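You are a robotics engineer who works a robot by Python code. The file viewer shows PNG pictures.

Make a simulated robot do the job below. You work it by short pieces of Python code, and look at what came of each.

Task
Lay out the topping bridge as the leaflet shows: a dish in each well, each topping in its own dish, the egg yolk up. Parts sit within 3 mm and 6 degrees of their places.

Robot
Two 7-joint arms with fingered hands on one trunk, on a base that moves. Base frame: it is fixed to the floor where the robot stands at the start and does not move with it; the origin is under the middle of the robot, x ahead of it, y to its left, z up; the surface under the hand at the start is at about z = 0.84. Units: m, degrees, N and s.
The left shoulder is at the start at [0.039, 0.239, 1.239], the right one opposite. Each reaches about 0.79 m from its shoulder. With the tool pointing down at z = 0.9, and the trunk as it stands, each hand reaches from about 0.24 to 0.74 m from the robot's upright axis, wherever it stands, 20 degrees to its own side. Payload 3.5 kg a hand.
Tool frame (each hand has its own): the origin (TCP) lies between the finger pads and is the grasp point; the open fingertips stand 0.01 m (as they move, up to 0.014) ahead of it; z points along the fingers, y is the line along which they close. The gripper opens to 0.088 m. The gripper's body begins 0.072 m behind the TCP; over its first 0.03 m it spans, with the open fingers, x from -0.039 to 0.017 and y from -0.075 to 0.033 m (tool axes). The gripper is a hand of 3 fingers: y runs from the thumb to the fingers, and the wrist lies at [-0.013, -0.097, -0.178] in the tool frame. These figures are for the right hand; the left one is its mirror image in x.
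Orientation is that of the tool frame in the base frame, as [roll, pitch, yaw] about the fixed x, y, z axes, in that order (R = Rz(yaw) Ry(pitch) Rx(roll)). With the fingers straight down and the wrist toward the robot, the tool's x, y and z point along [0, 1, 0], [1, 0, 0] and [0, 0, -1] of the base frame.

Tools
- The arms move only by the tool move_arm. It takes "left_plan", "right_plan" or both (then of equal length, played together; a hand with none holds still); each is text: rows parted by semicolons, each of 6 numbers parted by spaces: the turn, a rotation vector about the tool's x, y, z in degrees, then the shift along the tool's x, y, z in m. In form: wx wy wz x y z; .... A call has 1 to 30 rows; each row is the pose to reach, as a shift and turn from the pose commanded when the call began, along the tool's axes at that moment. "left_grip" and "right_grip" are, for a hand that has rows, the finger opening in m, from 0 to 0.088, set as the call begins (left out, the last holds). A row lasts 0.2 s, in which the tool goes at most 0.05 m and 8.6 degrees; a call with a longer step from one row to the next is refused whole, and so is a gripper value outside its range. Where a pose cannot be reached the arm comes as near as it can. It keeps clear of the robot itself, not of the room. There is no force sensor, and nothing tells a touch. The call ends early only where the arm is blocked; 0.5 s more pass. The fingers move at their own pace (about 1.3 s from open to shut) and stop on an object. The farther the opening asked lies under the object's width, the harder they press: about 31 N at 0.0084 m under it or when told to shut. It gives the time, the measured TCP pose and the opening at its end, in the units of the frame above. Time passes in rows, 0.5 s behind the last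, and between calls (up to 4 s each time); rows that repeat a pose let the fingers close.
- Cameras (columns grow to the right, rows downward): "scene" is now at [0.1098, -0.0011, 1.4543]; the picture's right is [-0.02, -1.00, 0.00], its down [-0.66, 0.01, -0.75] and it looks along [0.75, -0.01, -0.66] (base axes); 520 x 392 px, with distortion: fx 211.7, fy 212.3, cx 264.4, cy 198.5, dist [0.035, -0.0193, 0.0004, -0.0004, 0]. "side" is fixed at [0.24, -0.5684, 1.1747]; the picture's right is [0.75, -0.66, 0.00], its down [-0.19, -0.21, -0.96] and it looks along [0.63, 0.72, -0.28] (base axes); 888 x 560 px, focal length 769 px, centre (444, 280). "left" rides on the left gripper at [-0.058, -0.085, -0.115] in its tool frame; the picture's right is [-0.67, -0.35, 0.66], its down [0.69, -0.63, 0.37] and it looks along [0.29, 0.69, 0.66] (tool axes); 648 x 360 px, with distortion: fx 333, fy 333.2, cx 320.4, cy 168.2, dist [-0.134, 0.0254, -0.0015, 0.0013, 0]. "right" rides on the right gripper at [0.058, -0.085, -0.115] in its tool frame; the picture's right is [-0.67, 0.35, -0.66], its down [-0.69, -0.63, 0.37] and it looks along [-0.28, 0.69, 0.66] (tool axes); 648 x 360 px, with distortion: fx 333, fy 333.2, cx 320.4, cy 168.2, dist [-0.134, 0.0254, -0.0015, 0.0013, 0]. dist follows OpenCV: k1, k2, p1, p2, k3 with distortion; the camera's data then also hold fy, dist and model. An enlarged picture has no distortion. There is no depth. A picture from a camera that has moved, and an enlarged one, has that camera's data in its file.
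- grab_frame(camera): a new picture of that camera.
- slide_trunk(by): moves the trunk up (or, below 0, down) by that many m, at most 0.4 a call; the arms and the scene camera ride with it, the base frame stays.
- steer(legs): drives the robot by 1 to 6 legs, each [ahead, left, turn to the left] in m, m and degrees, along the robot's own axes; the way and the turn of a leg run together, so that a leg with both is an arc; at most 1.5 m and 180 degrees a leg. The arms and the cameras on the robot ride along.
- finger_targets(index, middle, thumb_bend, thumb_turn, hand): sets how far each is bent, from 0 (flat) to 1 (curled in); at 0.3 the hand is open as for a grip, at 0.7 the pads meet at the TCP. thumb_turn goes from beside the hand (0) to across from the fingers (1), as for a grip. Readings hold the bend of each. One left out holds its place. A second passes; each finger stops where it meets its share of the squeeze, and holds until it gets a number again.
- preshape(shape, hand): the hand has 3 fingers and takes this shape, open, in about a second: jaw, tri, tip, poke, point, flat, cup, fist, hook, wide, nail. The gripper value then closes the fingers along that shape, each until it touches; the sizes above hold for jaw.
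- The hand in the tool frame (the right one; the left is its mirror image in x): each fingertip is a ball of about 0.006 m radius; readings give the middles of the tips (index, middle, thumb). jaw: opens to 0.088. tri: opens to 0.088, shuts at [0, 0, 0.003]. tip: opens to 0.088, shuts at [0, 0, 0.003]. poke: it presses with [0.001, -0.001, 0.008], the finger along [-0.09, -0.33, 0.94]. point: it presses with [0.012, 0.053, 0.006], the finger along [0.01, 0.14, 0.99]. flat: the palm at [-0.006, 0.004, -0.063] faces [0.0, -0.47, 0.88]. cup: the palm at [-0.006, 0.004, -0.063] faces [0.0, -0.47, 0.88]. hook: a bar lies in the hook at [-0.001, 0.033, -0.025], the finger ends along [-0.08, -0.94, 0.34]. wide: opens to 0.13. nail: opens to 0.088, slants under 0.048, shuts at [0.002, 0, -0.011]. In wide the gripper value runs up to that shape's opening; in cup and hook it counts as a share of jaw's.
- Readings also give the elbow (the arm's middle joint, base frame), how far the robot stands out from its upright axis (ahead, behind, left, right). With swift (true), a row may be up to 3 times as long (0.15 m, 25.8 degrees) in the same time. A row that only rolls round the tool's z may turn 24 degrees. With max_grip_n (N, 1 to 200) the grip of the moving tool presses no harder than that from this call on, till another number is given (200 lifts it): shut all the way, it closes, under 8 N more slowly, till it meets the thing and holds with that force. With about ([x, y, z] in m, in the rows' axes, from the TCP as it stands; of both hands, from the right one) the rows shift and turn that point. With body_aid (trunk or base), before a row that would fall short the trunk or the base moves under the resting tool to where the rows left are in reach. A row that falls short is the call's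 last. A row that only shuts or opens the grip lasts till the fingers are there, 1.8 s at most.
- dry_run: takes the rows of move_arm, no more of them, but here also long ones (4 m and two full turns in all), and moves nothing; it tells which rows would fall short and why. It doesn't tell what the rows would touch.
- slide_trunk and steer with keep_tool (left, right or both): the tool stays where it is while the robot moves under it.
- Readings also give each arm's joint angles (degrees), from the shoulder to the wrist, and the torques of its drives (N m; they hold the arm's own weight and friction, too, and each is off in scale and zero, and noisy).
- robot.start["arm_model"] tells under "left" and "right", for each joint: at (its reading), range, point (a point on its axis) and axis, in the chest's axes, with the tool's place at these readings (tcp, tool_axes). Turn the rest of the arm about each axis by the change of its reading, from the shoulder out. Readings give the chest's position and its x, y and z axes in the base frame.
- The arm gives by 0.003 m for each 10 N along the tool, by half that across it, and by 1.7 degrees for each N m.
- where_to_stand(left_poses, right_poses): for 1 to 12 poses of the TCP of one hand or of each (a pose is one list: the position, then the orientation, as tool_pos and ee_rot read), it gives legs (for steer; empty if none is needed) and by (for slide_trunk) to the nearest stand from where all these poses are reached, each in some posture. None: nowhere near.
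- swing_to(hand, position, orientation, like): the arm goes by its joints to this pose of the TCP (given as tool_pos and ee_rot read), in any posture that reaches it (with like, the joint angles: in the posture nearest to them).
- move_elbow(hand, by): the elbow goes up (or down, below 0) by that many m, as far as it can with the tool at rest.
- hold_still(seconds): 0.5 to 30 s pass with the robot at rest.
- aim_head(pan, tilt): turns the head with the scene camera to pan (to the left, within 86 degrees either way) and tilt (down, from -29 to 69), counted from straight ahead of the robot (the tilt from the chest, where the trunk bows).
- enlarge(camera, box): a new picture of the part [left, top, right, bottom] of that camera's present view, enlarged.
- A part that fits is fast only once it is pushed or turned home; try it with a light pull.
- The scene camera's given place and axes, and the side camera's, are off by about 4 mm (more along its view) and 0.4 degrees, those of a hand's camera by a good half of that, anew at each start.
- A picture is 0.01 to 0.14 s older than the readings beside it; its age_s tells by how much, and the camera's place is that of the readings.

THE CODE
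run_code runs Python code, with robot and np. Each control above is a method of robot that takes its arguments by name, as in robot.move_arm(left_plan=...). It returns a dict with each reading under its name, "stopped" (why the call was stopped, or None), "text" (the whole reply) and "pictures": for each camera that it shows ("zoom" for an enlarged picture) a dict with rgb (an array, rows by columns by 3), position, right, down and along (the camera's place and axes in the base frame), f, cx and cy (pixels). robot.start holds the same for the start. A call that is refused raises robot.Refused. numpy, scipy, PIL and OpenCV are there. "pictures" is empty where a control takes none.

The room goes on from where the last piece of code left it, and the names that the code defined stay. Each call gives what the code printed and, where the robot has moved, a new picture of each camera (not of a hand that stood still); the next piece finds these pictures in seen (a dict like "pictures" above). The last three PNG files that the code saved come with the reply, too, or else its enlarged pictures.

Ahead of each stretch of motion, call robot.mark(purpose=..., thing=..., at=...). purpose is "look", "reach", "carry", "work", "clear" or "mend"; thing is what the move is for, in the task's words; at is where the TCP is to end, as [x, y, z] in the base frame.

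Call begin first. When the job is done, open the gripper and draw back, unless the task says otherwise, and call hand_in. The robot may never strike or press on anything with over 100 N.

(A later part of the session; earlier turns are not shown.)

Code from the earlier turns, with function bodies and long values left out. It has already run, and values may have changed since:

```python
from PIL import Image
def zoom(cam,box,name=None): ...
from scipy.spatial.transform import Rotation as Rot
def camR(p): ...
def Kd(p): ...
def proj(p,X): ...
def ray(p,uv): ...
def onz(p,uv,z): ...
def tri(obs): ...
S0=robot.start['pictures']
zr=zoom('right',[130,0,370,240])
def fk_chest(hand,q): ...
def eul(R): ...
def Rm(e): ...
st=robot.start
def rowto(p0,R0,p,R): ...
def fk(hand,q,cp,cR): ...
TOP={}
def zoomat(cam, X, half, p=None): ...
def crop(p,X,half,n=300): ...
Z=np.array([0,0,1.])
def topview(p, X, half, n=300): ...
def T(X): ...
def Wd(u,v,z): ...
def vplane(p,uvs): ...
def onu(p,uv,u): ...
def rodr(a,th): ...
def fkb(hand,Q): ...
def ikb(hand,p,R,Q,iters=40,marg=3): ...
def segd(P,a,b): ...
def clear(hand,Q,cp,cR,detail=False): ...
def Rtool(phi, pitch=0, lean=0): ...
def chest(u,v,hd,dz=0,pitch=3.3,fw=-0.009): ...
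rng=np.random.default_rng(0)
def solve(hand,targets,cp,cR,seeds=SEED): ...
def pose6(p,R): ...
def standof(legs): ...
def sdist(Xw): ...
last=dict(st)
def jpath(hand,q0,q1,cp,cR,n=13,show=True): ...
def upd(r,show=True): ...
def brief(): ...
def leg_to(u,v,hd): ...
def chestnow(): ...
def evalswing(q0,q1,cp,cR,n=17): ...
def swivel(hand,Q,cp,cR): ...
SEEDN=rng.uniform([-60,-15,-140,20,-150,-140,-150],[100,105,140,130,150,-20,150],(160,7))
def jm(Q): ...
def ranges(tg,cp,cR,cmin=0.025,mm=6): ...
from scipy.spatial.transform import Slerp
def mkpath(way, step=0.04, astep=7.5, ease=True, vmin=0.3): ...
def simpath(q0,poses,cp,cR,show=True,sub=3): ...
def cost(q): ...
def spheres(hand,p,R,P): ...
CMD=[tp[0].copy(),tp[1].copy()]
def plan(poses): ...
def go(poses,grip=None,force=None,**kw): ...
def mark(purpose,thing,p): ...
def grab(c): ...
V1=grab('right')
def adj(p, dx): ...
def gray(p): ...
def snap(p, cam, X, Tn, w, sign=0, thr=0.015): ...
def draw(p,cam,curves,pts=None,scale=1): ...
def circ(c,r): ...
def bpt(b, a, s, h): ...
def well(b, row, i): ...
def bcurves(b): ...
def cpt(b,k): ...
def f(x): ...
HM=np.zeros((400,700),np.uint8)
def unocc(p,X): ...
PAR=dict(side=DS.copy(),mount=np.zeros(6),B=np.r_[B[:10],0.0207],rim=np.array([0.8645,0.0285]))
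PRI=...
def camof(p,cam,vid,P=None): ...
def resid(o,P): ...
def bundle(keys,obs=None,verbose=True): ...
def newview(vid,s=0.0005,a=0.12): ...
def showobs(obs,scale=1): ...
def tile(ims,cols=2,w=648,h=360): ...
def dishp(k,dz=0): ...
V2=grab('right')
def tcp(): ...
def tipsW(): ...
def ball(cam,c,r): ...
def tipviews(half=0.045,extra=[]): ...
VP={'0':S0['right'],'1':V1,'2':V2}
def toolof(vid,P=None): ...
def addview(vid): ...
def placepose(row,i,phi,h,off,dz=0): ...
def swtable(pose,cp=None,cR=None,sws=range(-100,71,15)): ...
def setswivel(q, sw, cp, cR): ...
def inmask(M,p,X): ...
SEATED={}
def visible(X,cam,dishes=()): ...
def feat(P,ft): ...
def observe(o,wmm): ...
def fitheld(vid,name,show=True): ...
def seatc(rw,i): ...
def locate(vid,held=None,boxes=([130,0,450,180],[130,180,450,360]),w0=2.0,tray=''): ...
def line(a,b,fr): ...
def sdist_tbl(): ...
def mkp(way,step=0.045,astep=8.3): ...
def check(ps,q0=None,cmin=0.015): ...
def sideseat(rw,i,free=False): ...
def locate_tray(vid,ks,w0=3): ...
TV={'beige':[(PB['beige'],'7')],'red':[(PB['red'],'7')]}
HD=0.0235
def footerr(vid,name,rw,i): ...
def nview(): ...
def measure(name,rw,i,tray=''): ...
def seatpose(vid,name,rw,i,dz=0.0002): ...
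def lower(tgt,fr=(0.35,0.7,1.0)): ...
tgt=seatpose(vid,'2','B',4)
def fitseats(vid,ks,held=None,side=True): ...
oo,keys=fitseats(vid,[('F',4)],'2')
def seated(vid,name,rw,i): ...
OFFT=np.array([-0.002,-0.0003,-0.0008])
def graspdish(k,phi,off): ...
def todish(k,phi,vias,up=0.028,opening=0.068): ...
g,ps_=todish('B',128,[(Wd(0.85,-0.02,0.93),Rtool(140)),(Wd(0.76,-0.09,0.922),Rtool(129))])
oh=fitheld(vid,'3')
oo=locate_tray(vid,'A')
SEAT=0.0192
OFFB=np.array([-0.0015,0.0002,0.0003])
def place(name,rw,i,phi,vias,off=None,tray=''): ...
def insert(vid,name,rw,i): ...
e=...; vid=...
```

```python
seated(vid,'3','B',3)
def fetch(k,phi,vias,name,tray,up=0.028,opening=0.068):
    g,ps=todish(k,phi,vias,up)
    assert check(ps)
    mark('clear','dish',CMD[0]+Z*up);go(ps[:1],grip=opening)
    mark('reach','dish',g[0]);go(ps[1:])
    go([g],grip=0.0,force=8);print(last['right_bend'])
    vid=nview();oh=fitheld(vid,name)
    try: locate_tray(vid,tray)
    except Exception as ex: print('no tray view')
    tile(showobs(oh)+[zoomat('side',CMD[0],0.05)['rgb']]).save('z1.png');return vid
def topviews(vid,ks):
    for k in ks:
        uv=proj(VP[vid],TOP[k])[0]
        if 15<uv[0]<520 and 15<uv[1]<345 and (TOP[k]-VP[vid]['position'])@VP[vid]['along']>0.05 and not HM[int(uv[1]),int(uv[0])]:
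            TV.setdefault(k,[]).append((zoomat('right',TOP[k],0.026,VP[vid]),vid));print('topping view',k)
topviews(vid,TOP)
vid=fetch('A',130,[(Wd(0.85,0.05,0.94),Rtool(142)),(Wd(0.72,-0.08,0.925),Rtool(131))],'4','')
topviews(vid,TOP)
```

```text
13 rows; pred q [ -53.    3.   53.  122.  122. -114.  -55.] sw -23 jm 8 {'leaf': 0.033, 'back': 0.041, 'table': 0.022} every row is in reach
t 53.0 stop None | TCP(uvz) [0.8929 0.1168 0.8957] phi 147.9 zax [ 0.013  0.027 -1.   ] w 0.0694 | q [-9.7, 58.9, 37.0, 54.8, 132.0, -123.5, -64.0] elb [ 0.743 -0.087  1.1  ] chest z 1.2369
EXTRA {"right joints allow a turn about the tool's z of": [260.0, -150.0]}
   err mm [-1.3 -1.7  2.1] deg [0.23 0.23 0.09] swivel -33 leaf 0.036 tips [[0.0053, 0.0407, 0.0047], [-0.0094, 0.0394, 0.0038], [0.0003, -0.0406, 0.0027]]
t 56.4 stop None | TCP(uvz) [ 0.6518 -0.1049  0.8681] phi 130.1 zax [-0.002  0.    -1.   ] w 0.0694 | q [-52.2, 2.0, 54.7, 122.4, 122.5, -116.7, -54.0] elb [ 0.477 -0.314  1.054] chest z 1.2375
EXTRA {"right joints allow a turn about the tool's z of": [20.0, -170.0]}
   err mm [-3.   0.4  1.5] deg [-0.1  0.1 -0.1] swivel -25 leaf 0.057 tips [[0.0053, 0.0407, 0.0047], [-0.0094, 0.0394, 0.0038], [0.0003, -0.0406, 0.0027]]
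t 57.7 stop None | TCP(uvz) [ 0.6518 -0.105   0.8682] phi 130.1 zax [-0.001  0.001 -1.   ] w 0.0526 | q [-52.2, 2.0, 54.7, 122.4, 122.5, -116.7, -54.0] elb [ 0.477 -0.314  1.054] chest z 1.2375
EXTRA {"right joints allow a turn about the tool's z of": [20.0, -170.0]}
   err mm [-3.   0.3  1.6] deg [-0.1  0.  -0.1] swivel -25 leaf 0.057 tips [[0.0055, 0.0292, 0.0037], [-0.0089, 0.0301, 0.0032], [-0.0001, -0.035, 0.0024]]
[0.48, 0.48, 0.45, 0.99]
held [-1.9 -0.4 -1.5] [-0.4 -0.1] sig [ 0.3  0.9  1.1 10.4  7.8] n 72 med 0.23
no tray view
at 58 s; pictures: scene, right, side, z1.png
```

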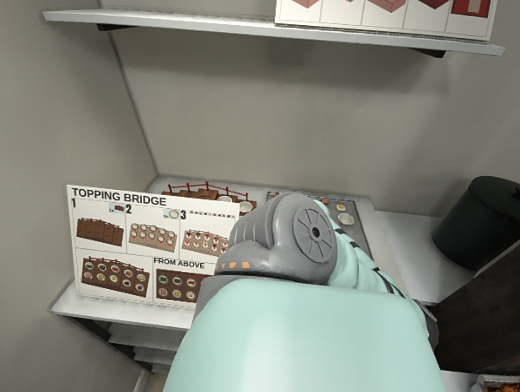

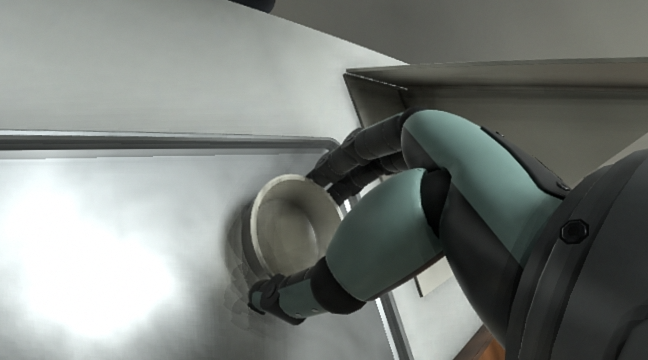

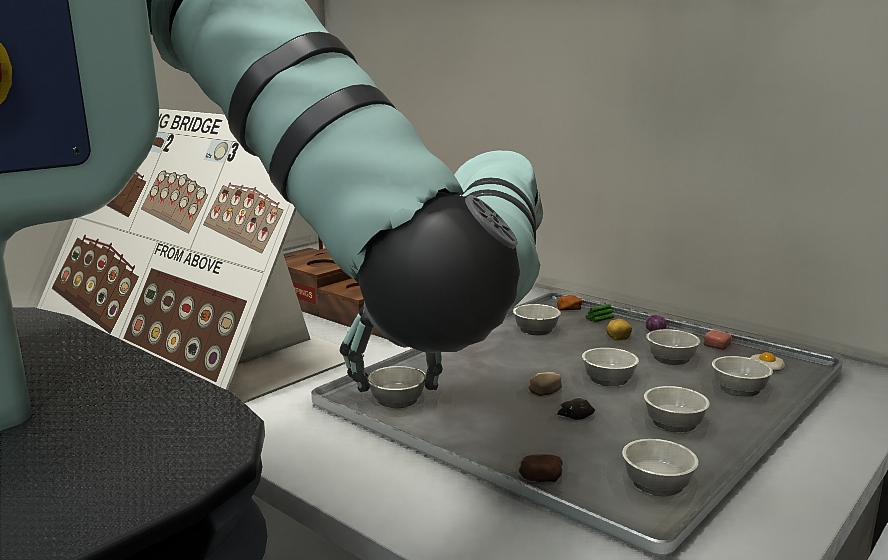

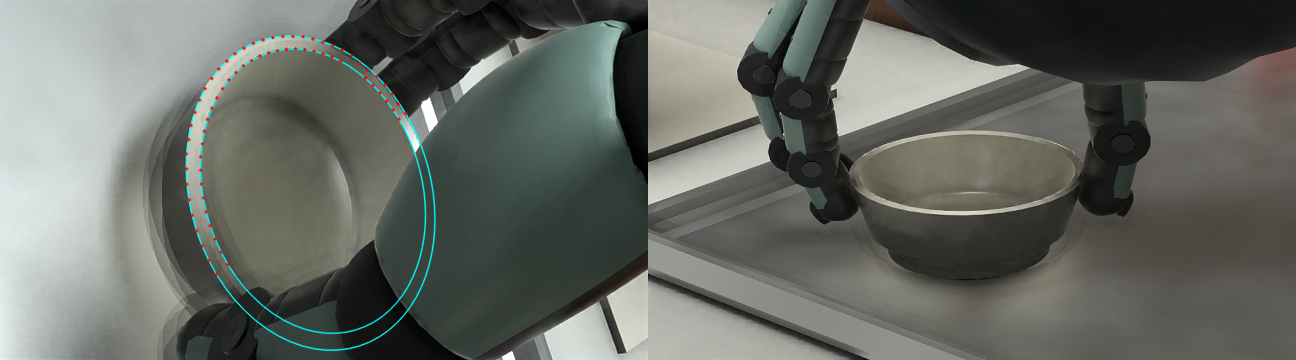

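```python
OFFB=np.array([-0.001,0.0,0.001])
vid,e=place('4','F',3,146,[(Wd(0.73,-0.07,0.925),Rtool(135)),(Wd(0.80,0.03,0.932),Rtool(142))])
if np.linalg.norm(e[:2])<0.003 and 0.009<e[2]<0.018: vid,e=insert(vid,'4','F',3)
```

```text
10 rows; pred q [ -20.   51.   40.   83.  131. -118.  -48.] sw -32 jm 10 {'leaf': 0.037, 'table': 0.044} every row is in reach
t 60.6 stop None | TCP(uvz) [0.8164 0.1174 0.9071] phi 146.0 zax [-0.002 -0.003 -1.   ] w 0.0472 | q [-20.7, 50.8, 39.7, 83.4, 131.2, -117.7, -47.9] elb [ 0.719 -0.146  1.076] chest z 1.2371
EXTRA {"right joints allow a turn about the tool's z of": [280.0, -180.0]}
   err mm [-0.5  0.3  0.2] deg [-0.   0.2  0. ] swivel -32 leaf 0.079 tips [[0.0049, 0.0281, 0.0027], [-0.009, 0.0292, 0.0029], [-0.0004, -0.0321, 0.0025]]
held [-1.6  0.7 -2.5] [0.3 1.6] sig [0.3 0.9 1.1 9.9 7.4] n 70 med 0.21
view 15 [ 0.3  0.7  1.5 -0.6 -0.2 -1.3] n 116 med 0.29 inl 0.91 | true-cmd uvz [-1.3  1.2 -1.6] [ 0.01  0.11 -0.1 ]
foot - well floor (uvz mm) [-1.6  0.8 12.1] tilt [0.011 0.028 1.   ]
t 61.6 stop None | TCP(uvz) [0.8167 0.1166 0.8969] phi 146.1 zax [ 0.011  0.026 -1.   ] w 0.0469 | q [-20.4, 48.5, 40.7, 83.4, 128.8, -116.9, -50.7] elb [ 0.709 -0.148  1.067] chest z 1.2371
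EXTRA {"right joints allow a turn about the tool's z of": [280.0, -170.0]}
   err mm [-1.6  0.8  1.5] deg [ 0.06  0.09 -0.1 ] swivel -33 leaf 0.080 tips [[0.0049, 0.0281, 0.0027], [-0.0102, 0.0286, 0.0037], [-0.0004, -0.0321, 0.0025]]
held [-2.7  0.8 -2.8] [0.5 5.5] sig [0.4 1.  1.2 9.4 7.3] n 71 med 0.26
view 16 [ 0.4  0.9  0.2 -1.5  0.  -0.6] n 110 med 0.24 inl 0.88 | true-cmd uvz [-2.2  1.1 -0.5] [ 0.1   0.02 -0.11]
foot - well floor (uvz mm) [-1.3 -0.5  2. ] tilt [0.034 0.058 0.998]
at 62 s; pictures: scene, right, side, z1.png
```

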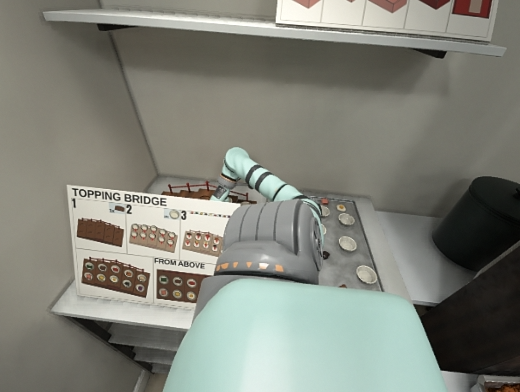

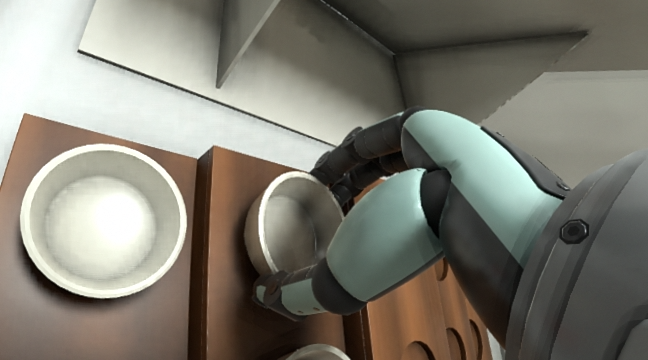

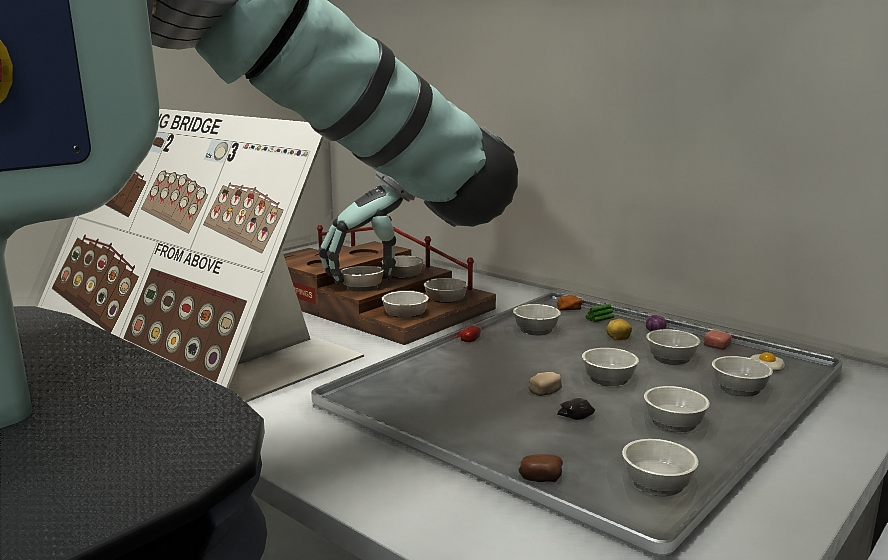

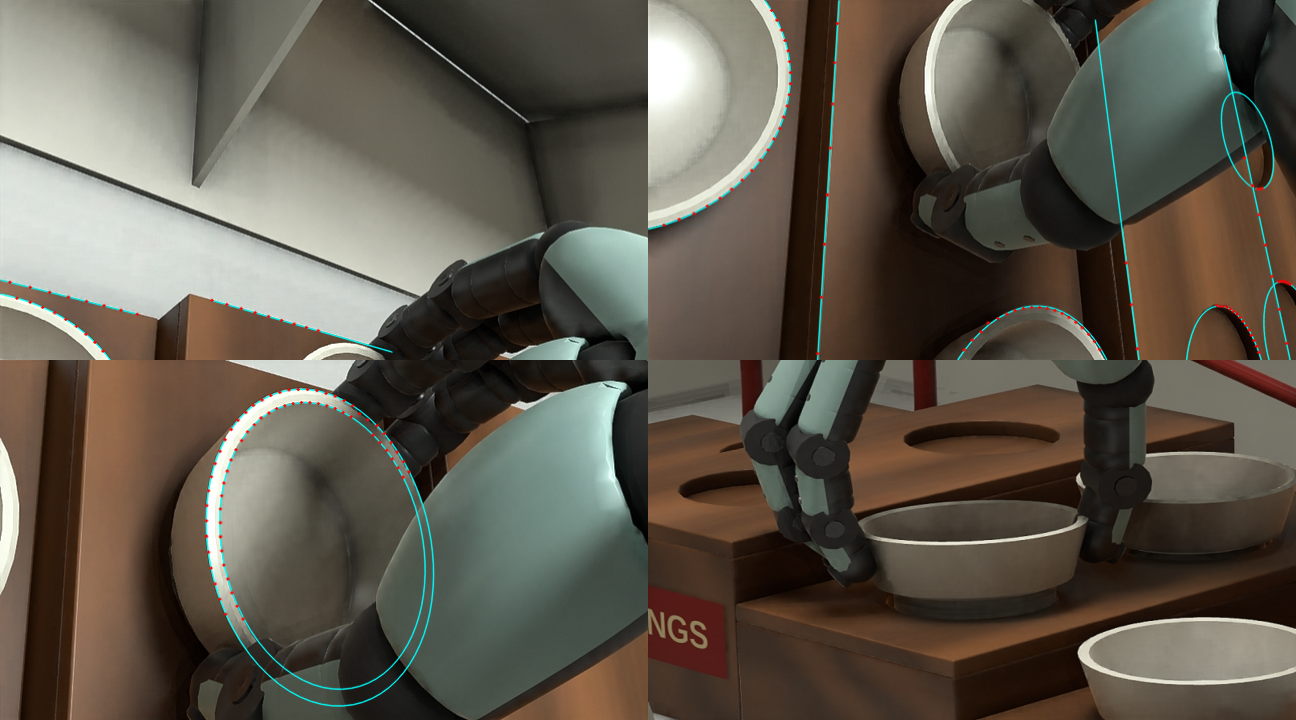

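```python
tgt=seatpose(vid,'4','F',3,0.0006);print(T(tgt[0]-CMD[0])*1000)
mark('mend','dish on the edge of its well',tgt[0])
sl=Slerp([0,1],Rot.from_matrix([CMD[1],tgt[1]]))
go([(CMD[0]+(tgt[0]-CMD[0])*np.array([.6,.6,0])+Z*0.0015,sl(.6).as_matrix()),(np.r_[tgt[0][:2],CMD[0][2]+0.001],tgt[1]),tgt])
vid,e=measure('4','F',3)
```

```text
[ 0.56771223 -0.72657288 -1.55657205]
t 62.5 stop None | TCP(uvz) [0.8159 0.1154 0.894 ] phi 146.1 zax [ 0.04   0.084 -0.996] w 0.0469 | q [-20.8, 45.7, 43.1, 85.2, 126.5, -115.5, -54.0] elb [ 0.702 -0.154  1.058] chest z 1.2371
EXTRA {"right joints allow a turn about the tool's z of": [290.0, -170.0]}
   err mm [-2.9  0.4  0.2] deg [-0.17  0.23 -0.02] swivel -36 leaf 0.085 tips [[0.0049, 0.0281, 0.0027], [-0.0102, 0.0286, 0.0037], [-0.0004, -0.0321, 0.0025]]
held [-2.2  0.9 -3. ] [0.3 5.1] sig [0.3 0.9 1.2 9.4 7.1] n 73 med 0.22
view 17 [-0.2  0.5  1.  -1.3 -0.3 -1.1] n 139 med 0.23 inl 0.92 | true-cmd uvz [-1.8  1.2 -1.7] [-0.21  0.12 -0.05]
foot - well floor (uvz mm) [ 0.  -0.1 -0.4] tilt [ 0.004 -0.01   1.   ]
at 63 s; pictures: scene, right, side, z1.png
```

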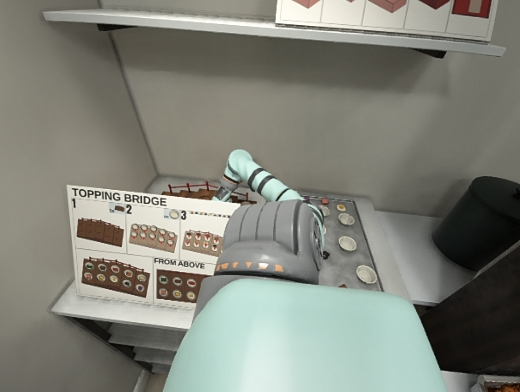

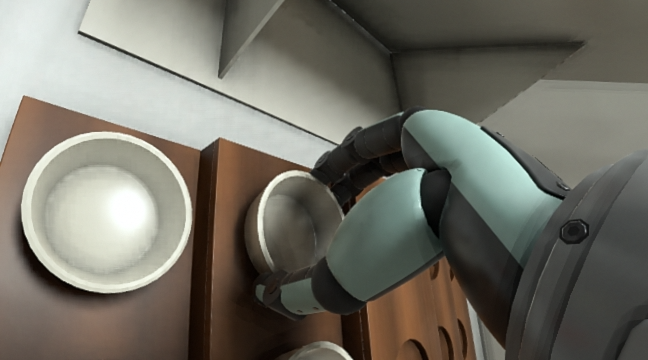

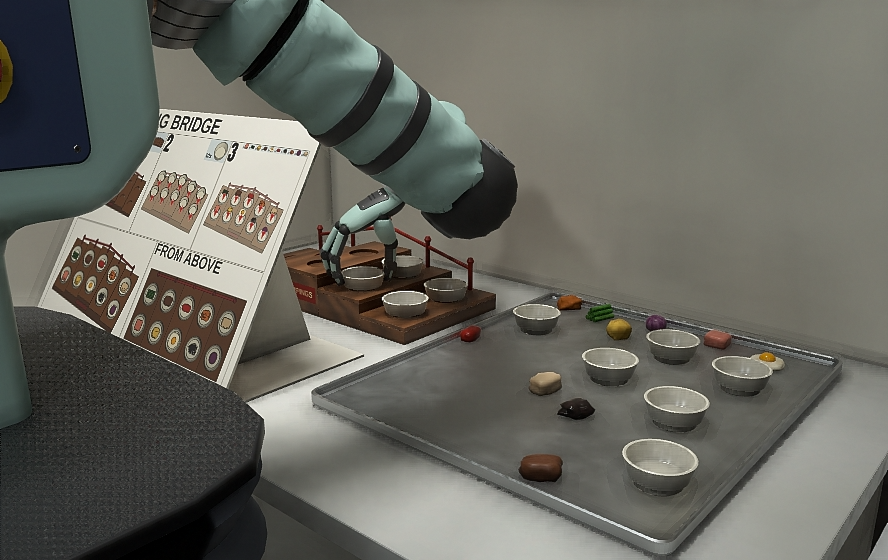

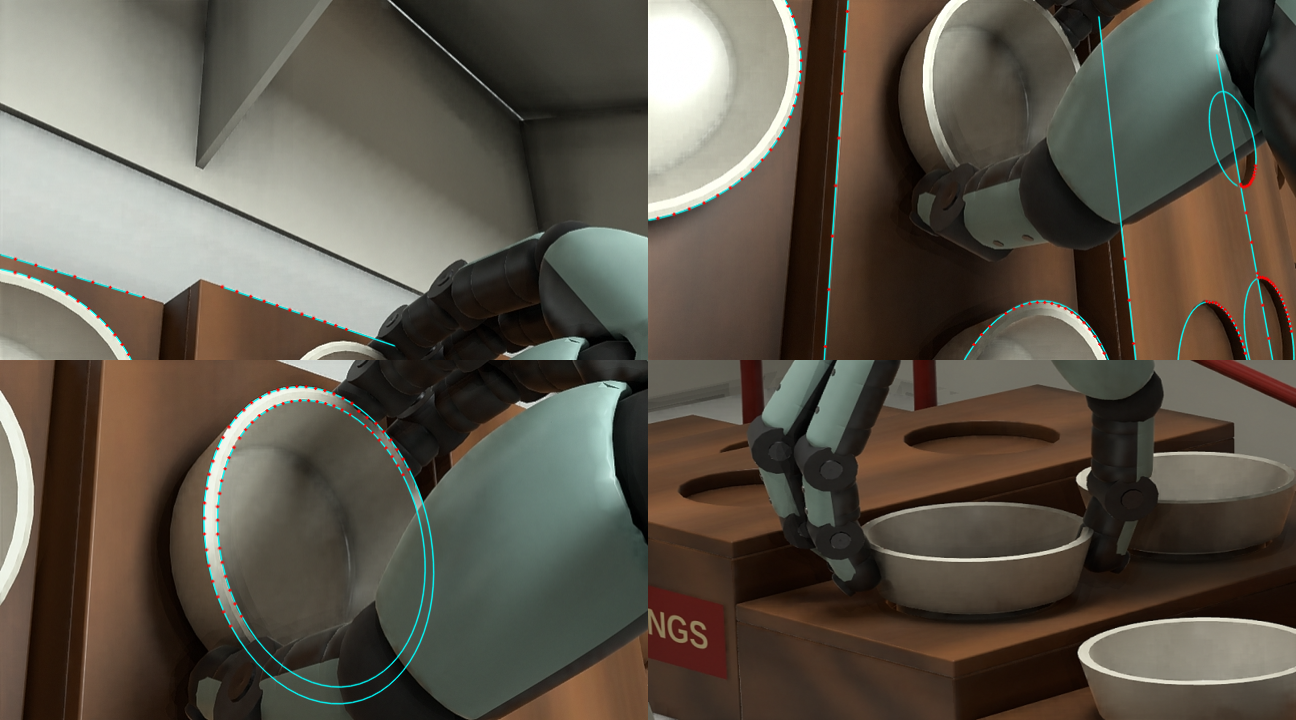

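```python
seated(vid,'4','F',3)
pz=zoom('side',[600,430,760,560]);cam=adj(pz,PAR['side'])
Image.fromarray(pz['rgb']).save('z1.png')
pz2=zoom('side',[295,350,395,430]);Image.fromarray(pz2['rgb']).save('z2.png')
c2=camof(V2,'right','2');c1=camof(V1,'right','1');c0=camof(S0['right'],'right','0')
Image.fromarray(np.hstack([crop(V1,Wd(.603,-.04,.85),.04,400),crop(zr,Wd(.603,-.04,.85),.04,400),crop(VP['11'],Wd(.603,-.04,.85),.04,400)])).save('z3.png')
```

```text
at 63 s; pictures: z1.png, z2.png, z3.png
```

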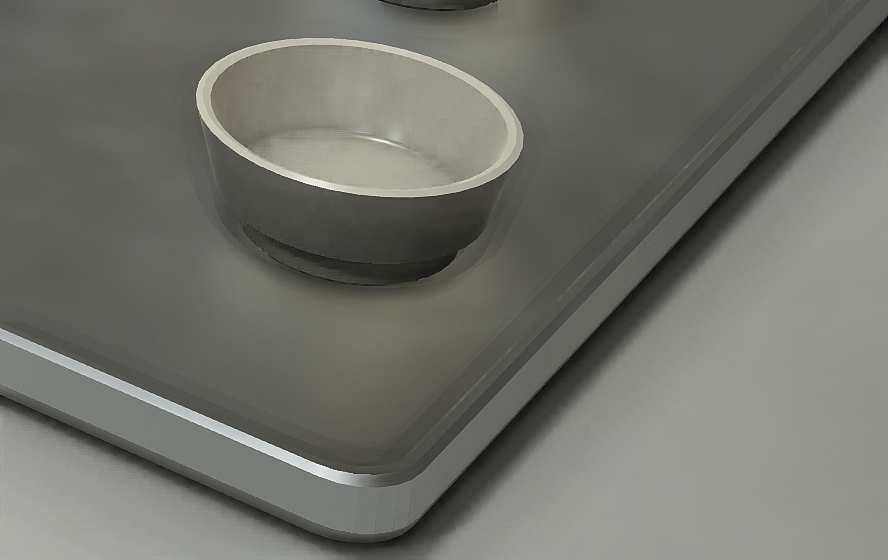

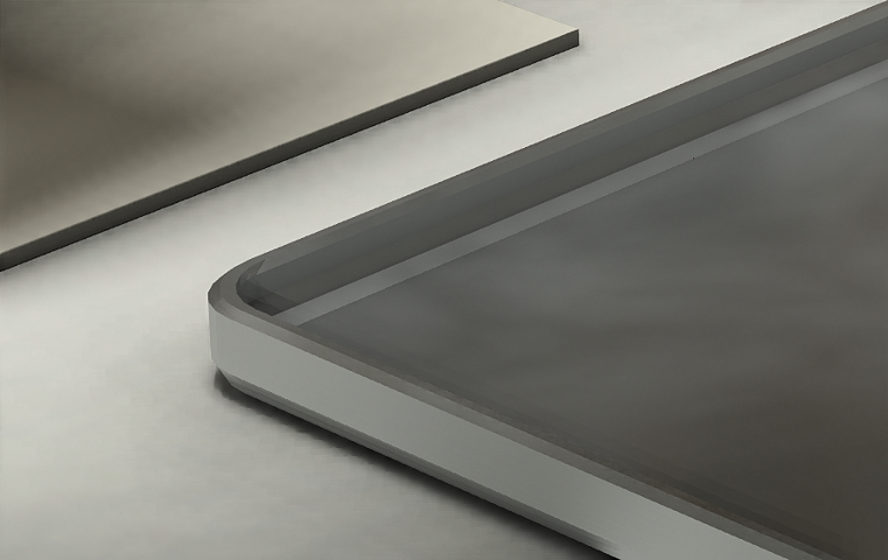

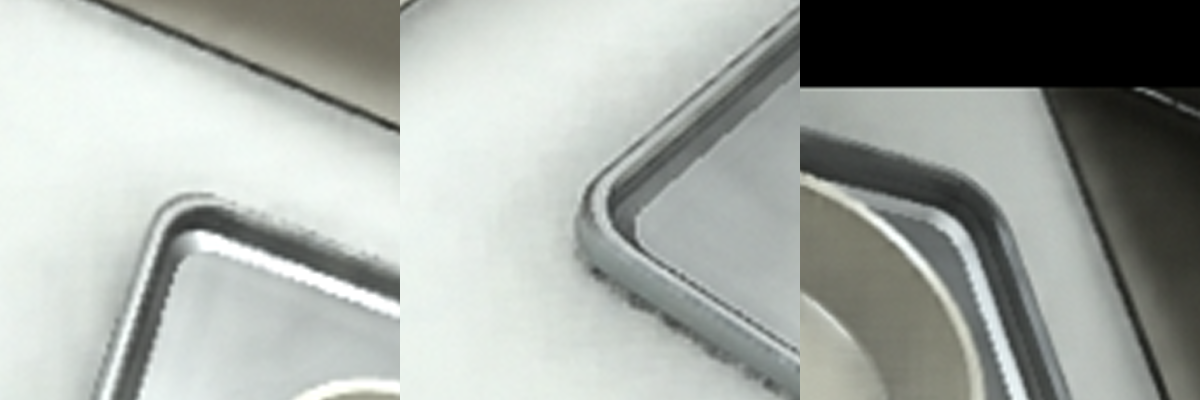

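```python
cp,cR=chestnow()
for ph in(70,85,100):
    g,ps=todish('J',ph,[(Wd(0.80,0.03,0.94),Rtool(135)),(Wd(0.72,-0.25,0.93),Rtool(ph+15))])
    print(ph);qq=simpath(last['right_joint angles'],ps,cp,cR,show=False);print(qq[-4:].round(0));check(ps)
```

```text
70
[[ -64.   -9.   80.   99.  134. -109.  -53.]
 [ -64.  -10.   82.   93.  134. -109.  -56.]
 [ -61.  -10.   83.   88.  131. -107.  -59.]
 [ -59.  -10.   83.   86.  129. -106.  -61.]]
17 rows; pred q [ -59.  -10.   83.   86.  129. -106.  -61.] sw -21 jm 2 {'table': 0.022} every row is in reach
85
[[ -64.   -4.   78.   96.  140. -119.  -58.]
 [ -64.   -5.   80.   89.  140. -120.  -62.]
 [ -61.   -6.   82.   84.  136. -119.  -65.]
 [ -59.   -6.   82.   82.  133. -118.  -67.]]
17 rows; pred q [ -59.   -6.   82.   82.  133. -118.  -67.] sw -21 jm 2 {'table': 0.022} every row is in reach
100
[[ -64.    1.   76.   93.  145. -130.  -63.]
 [ -64.   -1.   79.   86.  145. -131.  -66.]
 [ -60.   -2.   81.   81.  140. -130.  -69.]
 [ -58.   -2.   82.   79.  137. -130.  -71.]]
17 rows; pred q [ -58.   -2.   82.   79.  137. -130.  -71.] sw -22 jm 2 {'table': 0.022} every row is in reach
at 63 s; pictures: scene, side
```

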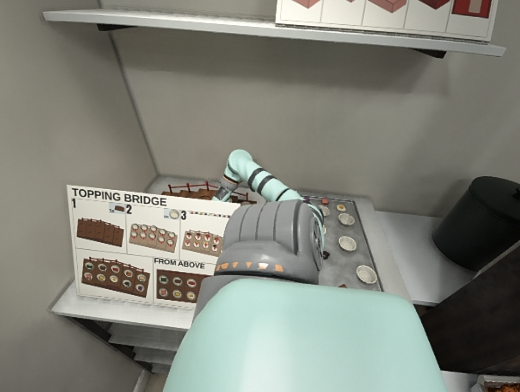

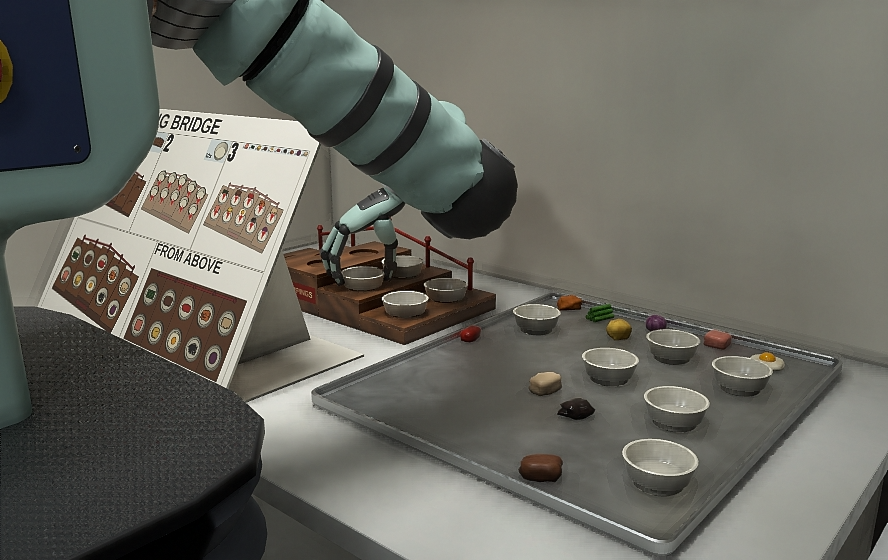

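```python
g=graspdish('J',80,OFFT);pre=(g[0]+Z*0.032,g[1])
ps=mkp([tuple(CMD),(CMD[0]+Z*0.028,CMD[1]),(Wd(0.80,0.03,0.932),Rtool(135)),(Wd(0.73,-0.22,0.915),Rtool(98)),(pre[0]+Wd(0.006,0.02,0.008),g[1]),pre])
assert check(ps)
mark('clear','dish',CMD[0]+Z*.028);go([tuple(CMD)],grip=0.068)
mark('reach','dish',g[0]);go(ps)
vid=nview();oo=locate_tray(vid,'JIF');topviews(vid,TOP)
tile(showobs(oo)+[TV[k][-1][0]['rgb'] for k in TV if TV[k][-1][1]==vid]).save('z1.png')
```

```text
14 rows; pred q [ -64.   -7.   80.   87.  136. -114.  -62.] sw -18 jm 2 {'table': 0.054} every row is in reach
t 63.9 stop None | TCP(uvz) [0.816  0.1151 0.894 ] phi 146.1 zax [ 0.041  0.086 -0.995] w 0.0662 | q [-20.9, 45.7, 43.1, 85.3, 126.4, -115.4, -54.0] elb [ 0.702 -0.154  1.058] chest z 1.2371
EXTRA {"right joints allow a turn about the tool's z of": [290.0, -170.0]}
   err mm [-2.9  0.1  0.2] deg [-0.17  0.13 -0.02] swivel -36 leaf 0.085 tips [[0.0049, 0.0398, 0.0023], [-0.0098, 0.04, 0.0032], [-0.0003, -0.0406, 0.0017]]
t 68.1 stop None | TCP(uvz) [ 0.6784 -0.3717  0.8989] phi 80.1 zax [ 0.     0.002 -1.   ] w 0.0663 | q [-45.0, -5.8, 109.0, 86.7, 141.0, -148.6, -39.8] elb [ 0.447 -0.303  1.038] chest z 1.2377
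EXTRA {"right joints allow a turn about the tool's z of": [20.0, -100.0]}
   err mm [-4.  -2.9  0.3] deg [-0.1  0.  -0.1] swivel -45 leaf 0.178 tips [[0.0049, 0.0398, 0.0023], [-0.0098, 0.04, 0.0032], [-0.0003, -0.0406, 0.0017]]
view 18 ['J'] [ 0.3  0.6 -0.2 -0.4  0.3 -0.1] n 40 med 0.2 inl 1.0 | true-cmd uvz [-4.5 -2.7 -0.4] [-0.06 -0.19 -0.16]
topping view red
topping view brown
at 68 s; pictures: scene, right, side, z1.png
```

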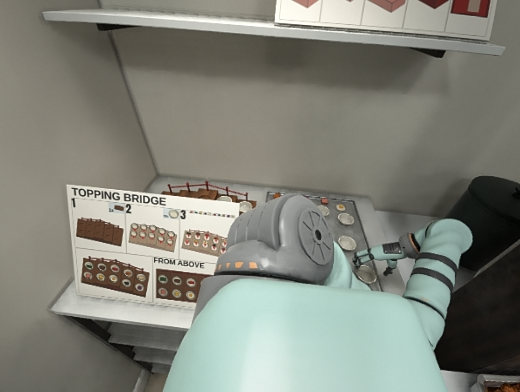

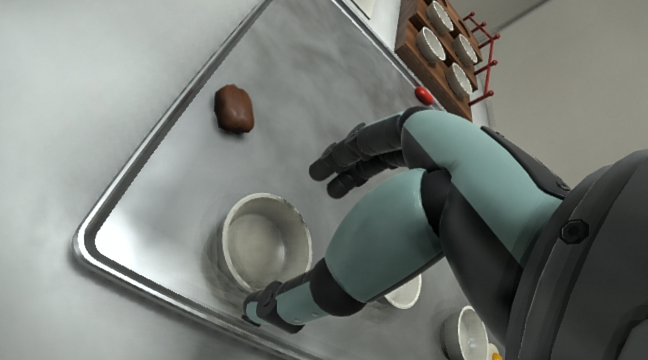

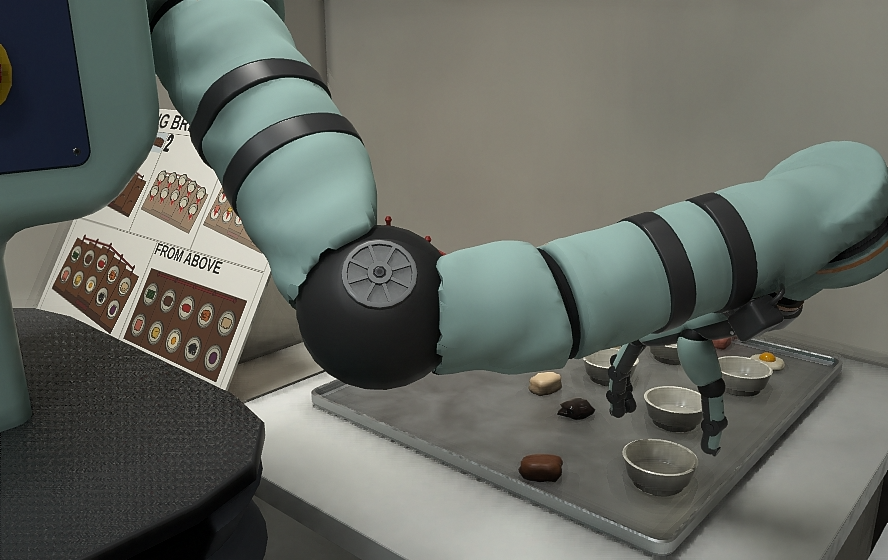

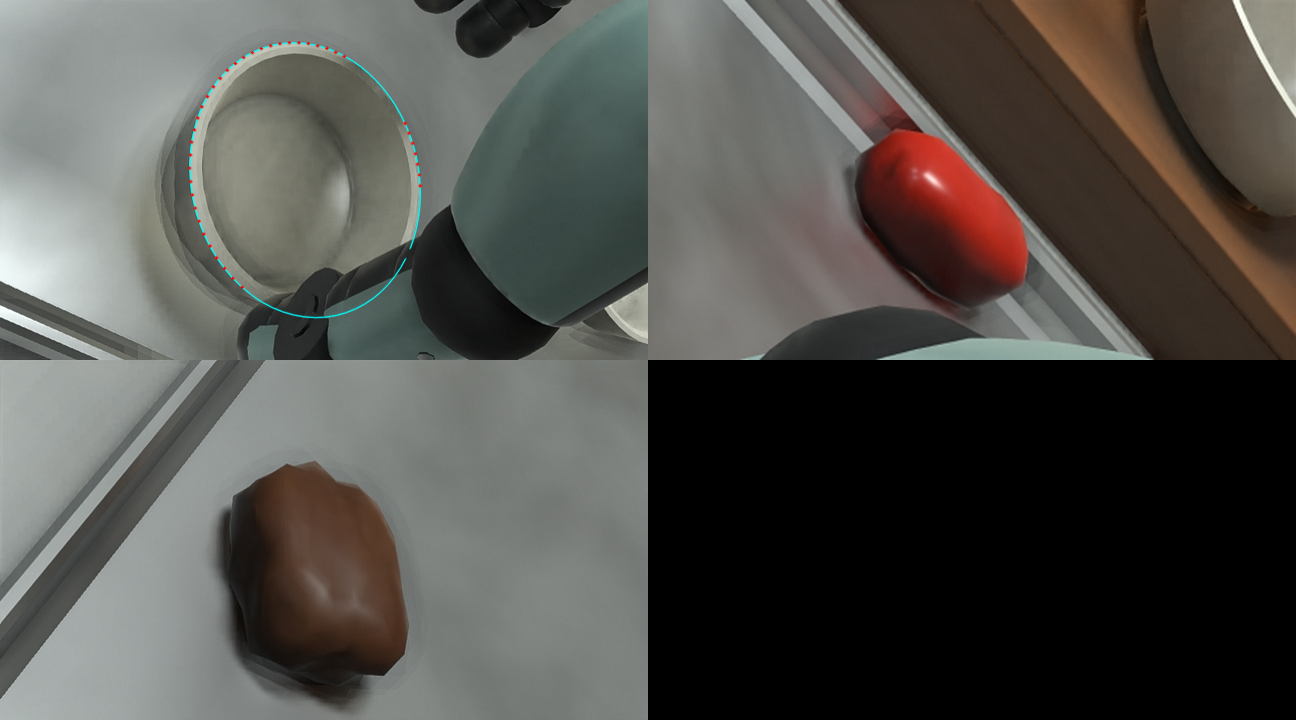

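```python
def synccmd(n=10):
    A=[];Bm=[];tips=np.array(last['right_fingertips'])
    for i in range(n):
        d=rng.normal(size=3);d*=0.35/np.linalg.norm(d)
        r=robot.dry_run(right_plan='0 0 0 %.5f %.5f %.5f'%tuple(d));k=[k for k in r if k.startswith('right fingertips')][0]
        A+=list(tips+d);Bm+=r[k]
    A=np.array(A);Bm=np.array(Bm);R,_=Rot.align_vectors(Bm-Bm.mean(0),A-A.mean(0));R=R.as_matrix();p=Bm.mean(0)-R@A.mean(0)
    print('sync: dpos',(T(p-CMD[0])*1000).round(1),'drot',Rot.from_matrix(CMD[1].T@R).as_rotvec(degrees=True).round(2),'rms',np.std(Bm-A@R.T-p).round(5))
    CMD[0],CMD[1]=p,R
synccmd(14)
OFFT=toolof(vid)[0]-CMD[0];print(T(OFFT)*1000)
g=graspdish('J',80,OFFT)
go(mkpath([tuple(CMD),g],step=0.025))
go([g],grip=0.0,force=8);print(last['right_bend'])
vid=nview();oh=fitheld(vid,'5');topviews(vid,TOP)
tile(showobs(oh)+[zoomat('side',CMD[0],0.05)['rgb']]).save('z1.png')
```

```text
sync: dpos [-2.3 -0.2  0.6] drot [-0.02 -0.01 -0.02] rms 0.00041
[-2.20396147 -2.50956132 -1.05612419]
t 69.2 stop None | TCP(uvz) [ 0.681  -0.3661  0.8679] phi 80.2 zax [ 0.002 -0.    -1.   ] w 0.0663 | q [-37.5, -3.7, 115.8, 83.4, 136.3, -154.4, -40.1] elb [ 0.459 -0.276  1.013] chest z 1.2378
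EXTRA {"right joints allow a turn about the tool's z of": [70.0, -160.0]}
   err mm [-1.6  0.2  1. ] deg [-0.  -0.1 -0.2] swivel -53 leaf 0.176 tips [[0.0049, 0.0398, 0.0023], [-0.0098, 0.04, 0.0032], [-0.0003, -0.0406, 0.0017]]
t 70.3 stop None | TCP(uvz) [ 0.681  -0.3662  0.8679] phi 80.2 zax [ 0.002 -0.    -1.   ] w 0.051 | q [-37.5, -3.7, 115.8, 83.4, 136.3, -154.4, -40.0] elb [ 0.459 -0.276  1.013] chest z 1.2378
EXTRA {"right joints allow a turn about the tool's z of": [70.0, -160.0]}
   err mm [-1.6  0.1  1. ] deg [-0.  -0.1 -0.2] swivel -53 leaf 0.176 tips [[0.0053, 0.0306, 0.0027], [-0.0096, 0.03, 0.0042], [-0.0002, -0.0337, 0.0022]]
[0.47, 0.48, 0.46, 0.99]
held [-1.   0.1 -1.1] [0.  0.2] sig [ 0.3  0.9  1.1 10.2  7.6] n 72 med 0.29
topping view red
topping view brown
at 70 s; pictures: scene, right, side, z1.png
```

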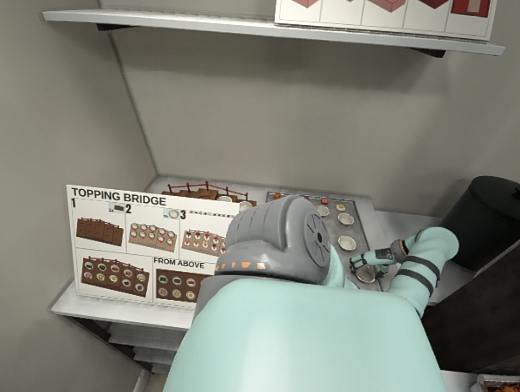

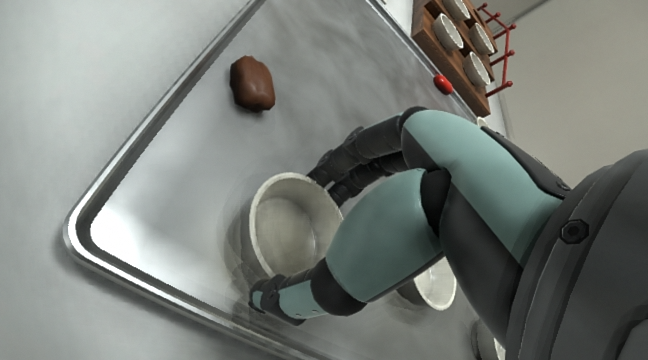

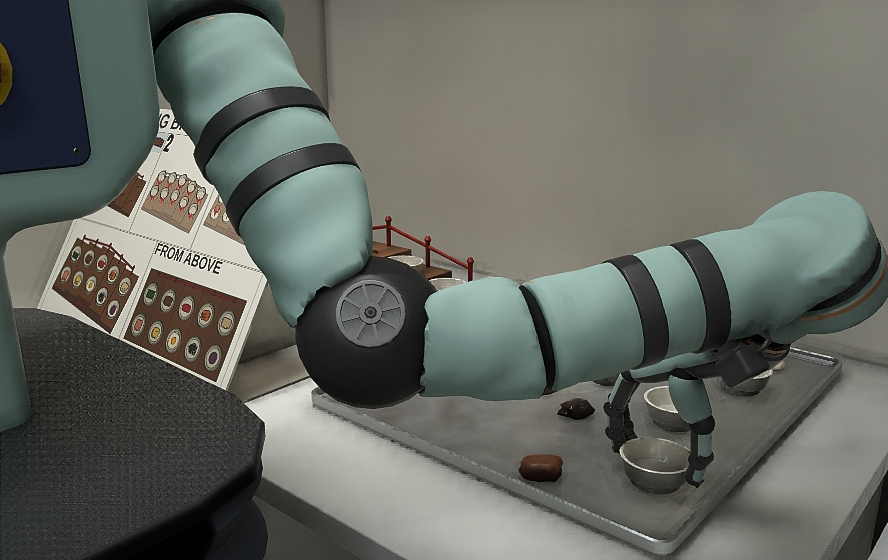

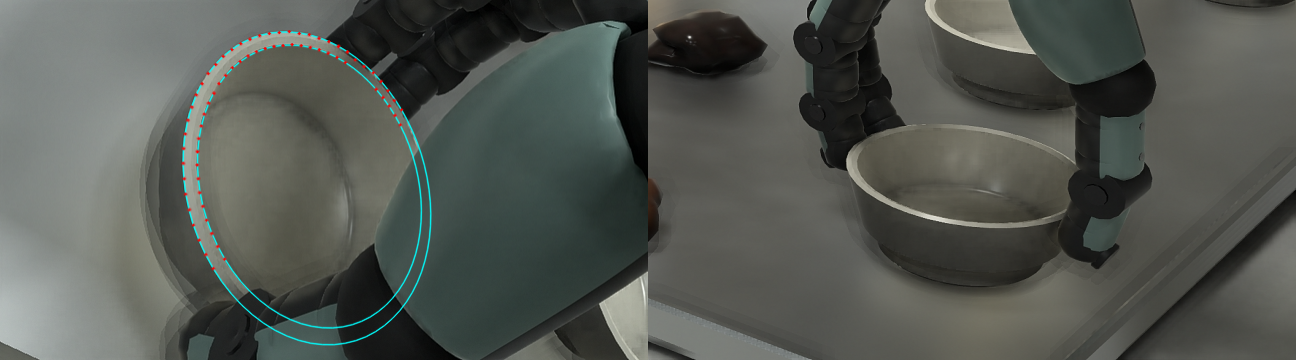

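```python
OFFB=np.array([0.0008,0.0004,-0.001])
def placepose(row,i,phi,h,off,dz=0,lean=0):
    R=Rtool(phi,0,lean);return well(PAR['B'],row,i)+Z*(SEAT+dz)-R@h[:3]-off,R
def placepath(name,rw,i,phi,vias,off,hz=0.011):
    hov=placepose(rw,i,phi,PAR['h'+name]+np.array([0,0.0008,-0.0008,0,0]),off,hz,-1.7)
    d=vias[-1][0]-hov[0];d[2]=0;d*=0.008/np.linalg.norm(d)
    return hov,mkp([tuple(CMD),(CMD[0]+Z*0.03,CMD[1])]+vias+[(hov[0]+d+Z*0.02,hov[1]),hov],step=0.045)
cp,cR=chestnow()
hov,ps=placepath('5','B',2,88,[(Wd(0.76,-0.2,0.925),Rtool(85)),(Wd(0.86,0.03,0.95),Rtool(88))],OFFB)
qq=simpath(last['right_joint angles'],ps,cp,cR)
```

```text
[ 0.683 -0.366  0.892] [ -41.   -5.  113.   88.  141. -153.  -36.] err 0.000 sw -49 table 0.047
[ 0.696 -0.338  0.911] [ -42.   -5.  109.   94.  143. -151.  -31.] err 0.000 sw -47 table 0.066
[ 0.715 -0.298  0.916] [ -40.   -4.  107.  100.  141. -148.  -27.] err 0.000 sw -49 table 0.071
[ 0.733 -0.258  0.92 ] [ -37.   -2.  104.  105.  138. -146.  -22.] err 0.000 sw -51 table 0.075
[ 0.752 -0.218  0.923] [ -34.    1.  102.  108.  135. -144.  -18.] err 0.000 sw -54 table 0.078
[ 0.77  -0.178  0.928] [ -31.    4.   99.  111.  131. -143.  -14.] err 0.000 sw -57 table 0.083
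[ 0.79  -0.138  0.934] [ -28.    8.   95.  112.  128. -142.  -10.] err 0.000 sw -60 table 0.089
[ 0.809 -0.098  0.94 ] [ -24.   13.   92.  111.  124. -141.   -6.] err 0.000 sw -63 table 0.085
[ 0.828 -0.059  0.945] [ -20.   17.   89.  110.  120. -140.   -3.] err 0.000 sw -66 table 0.084
[ 0.844 -0.018  0.948] [ -15.   21.   85.  107.  115. -140.   -1.] err 0.000 sw -70 table 0.083
[0.858 0.024 0.95 ] [  -9.   25.   82.  104.  110. -139.   -1.] err 0.000 sw -74 leaf 0.073
[0.869 0.068 0.95 ] [  -3.   27.   79.  101.  102. -138.   -1.] err 0.000 sw -79 leaf 0.043
[0.878 0.111 0.949] [   4.   29.   76.   97.   94. -136.   -3.] err 0.000 sw -84 leaf 0.004
[0.886 0.155 0.948] [  10.   30.   74.   93.   85. -132.   -7.] err 0.000 sw -89 leaf -0.031
[0.892 0.19  0.943] [  15.   31.   71.   87.   77. -126.  -11.] err 0.000 sw -91 leaf -0.046
[0.893 0.196 0.924] [  15.   30.   71.   85.   74. -122.  -16.] err 0.000 sw -91 leaf -0.058
at 70 s; pictures: none, as the robot has not moved
```

```python
def posture(pose,sw,cp=None,cR=None):
    if cp is None: cp,cR=chestnow()
    Q,c=solve('right',[pose],cp,cR,SEEDN[:80]);q=Q[0][c[0]>-0.5];q=q[(q[:,5]<0)&(q[:,1]<112)]
    s=swivel('right',q,cp,cR);return setswivel(q[np.argmin(abs(s-sw)+(jm(q)<6)*30)],sw,cp,cR)[0]
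lift=mkp([tuple(CMD),(CMD[0]+Z*0.03,CMD[1]),(Wd(0.70,-0.33,0.93),Rtool(82))])
q0=simpath(last['right_joint angles'],lift,cp,cR,show=False)[-1]
endp=(hov[0]+Wd(-0.002,-0.008,0.03),hov[1]);q1=posture(endp,-15);print(q0.round(0),q1.round(0))
_=jpath('right',q0,q1,cp,cR)
```

```text
[ -45.   -5.  107.   97.  145. -149.  -28.] [-28.  64.  34.  87. 103. -66. -10.]
[ 0.7  -0.33  0.93] elb [ 0.45 -0.3   1.04] zaxis [ 0.  0. -1.] table 0.085 leaf 0.178
[ 0.74  -0.283  0.927] elb [ 0.48 -0.3   1.03] zaxis [-0.04  0.06 -1.  ] table 0.08 leaf 0.178
[ 0.774 -0.234  0.927] elb [ 0.51 -0.3   1.03] zaxis [-0.08  0.09 -0.99] table 0.078 leaf 0.177
[ 0.803 -0.184  0.928] elb [ 0.55 -0.29  1.03] zaxis [-0.11  0.12 -0.99] table 0.078 leaf 0.176
[ 0.826 -0.134  0.931] elb [ 0.58 -0.28  1.04] zaxis [-0.14  0.12 -0.98] table 0.08 leaf 0.169
[ 0.844 -0.084  0.934] elb [ 0.61 -0.27  1.04] zaxis [-0.16  0.12 -0.98] table 0.084 leaf 0.163
[ 0.857 -0.036  0.938] elb [ 0.63 -0.26  1.05] zaxis [-0.17  0.11 -0.98] table 0.088 leaf 0.155
[0.867 0.009 0.941] elb [ 0.66 -0.24  1.06] zaxis [-0.17  0.09 -0.98] table 0.092 leaf 0.144
[0.874 0.052 0.944] elb [ 0.68 -0.23  1.07] zaxis [-0.16  0.07 -0.99] table 0.096 leaf 0.133
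[0.879 0.091 0.947] elb [ 0.7  -0.21  1.09] zaxis [-0.13  0.05 -0.99] table 0.099 leaf 0.123
[0.883 0.127 0.949] elb [ 0.72 -0.19  1.1 ] zaxis [-0.09  0.03 -1.  ] table 0.103 leaf 0.114
[0.887 0.159 0.951] elb [ 0.74 -0.17  1.12] zaxis [-0.03  0.01 -1.  ] leaf 0.104 leaf 0.104
[0.891 0.188 0.954] elb [ 0.75 -0.16  1.14] zaxis [ 0.03 -0.   -1.  ] leaf 0.095 leaf 0.095
at 70 s; pictures: none, as the robot has not moved
```

```python
def swing(pose,q1,cmin=0.03):
    cp,cR=chestnow();pw,Rw,dev,cl,sink=evalswing(np.array(last['right_joint angles']),q1,cp,cR,21)
    print('swing dev %.3f clear %.3f sink %.3f'%(dev,cl,sink));assert cl>cmin and sink<0.012 and dev<0.12
    r=upd(robot.swing_to(hand='right',position=[float(x) for x in pose[0]],orientation=[float(x) for x in eul(pose[1])],like=[float(x) for x in q1]))
    CMD[0],CMD[1]=pose[0].copy(),pose[1].copy();synccmd(8)
    print('   wanted q',q1.round(0),'swivel %.0f'%swivel('right',np.array(last['right_joint angles'])[None],*chestnow())[0],{k:v for k,v in r.items() if k not in st})
mark('carry','dish',hov[0]-Z*0.011)
lift=mkp([tuple(CMD),(CMD[0]+Z*0.03,CMD[1]),(Wd(0.705,-0.325,0.938),Rtool(82))])
go(lift)
endp=(hov[0]+Wd(-0.002,-0.008,0.033),hov[1]);q1=posture(endp,-15)
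swing(endp,q1)
vid,e=measure('5','B',2)
```

```text
t 71.7 stop None | TCP(uvz) [ 0.7066 -0.3254  0.9384] phi 82.1 zax [-0. -0. -1.] w 0.0483 | q [-45.9, -3.7, 105.6, 97.1, 146.0, -148.2, -27.5] elb [ 0.452 -0.305  1.046] chest z 1.2378
EXTRA {"right joints allow a turn about the tool's z of": [30.0, -70.0]}
   err mm [ 1.6 -0.4  0.4] deg [ 0.  -0.  -0.1] swivel -45 leaf 0.179 tips [[0.0066, 0.0306, 0.0028], [-0.0094, 0.0294, 0.0038], [0.0, -0.0312, 0.0024]]
swing dev 0.049 clear 0.084 sink 0.005
t 74.4 stop None | TCP(uvz) [0.8908 0.1883 0.9578] phi 88.0 zax [ 0.026  0.001 -1.   ] w 0.0468 | q [-29.7, 63.8, 36.1, 87.9, 103.7, -67.4, -9.5] elb [ 0.745 -0.158  1.136] chest z 1.2379
sync: dpos [ 0.1 -0.   0.1] drot [ 0.03 -0.02  0.  ] rms 0.00056
   wanted q [-29.  64.  34.  87. 103. -67.  -9.] swivel -16 {}
held [-2.4  0.6 -2.2] [-0.7  0.2] sig [ 0.5  1.2  1.4 20.2 18.8] n 34 med 0.81
view 20 [-0.7 -0.1  1.3  1.   3.   0.5] n 290 med 0.27 inl 0.95 | true-cmd uvz [-0.5  1.3 -2.3] [-0.07  0.25 -0.02]
foot - well floor (uvz mm) [-1.4 -7.1 43.8] tilt [-0.023 -0.013  1.   ]
at 74 s; pictures: scene, right, side, z1.png
```

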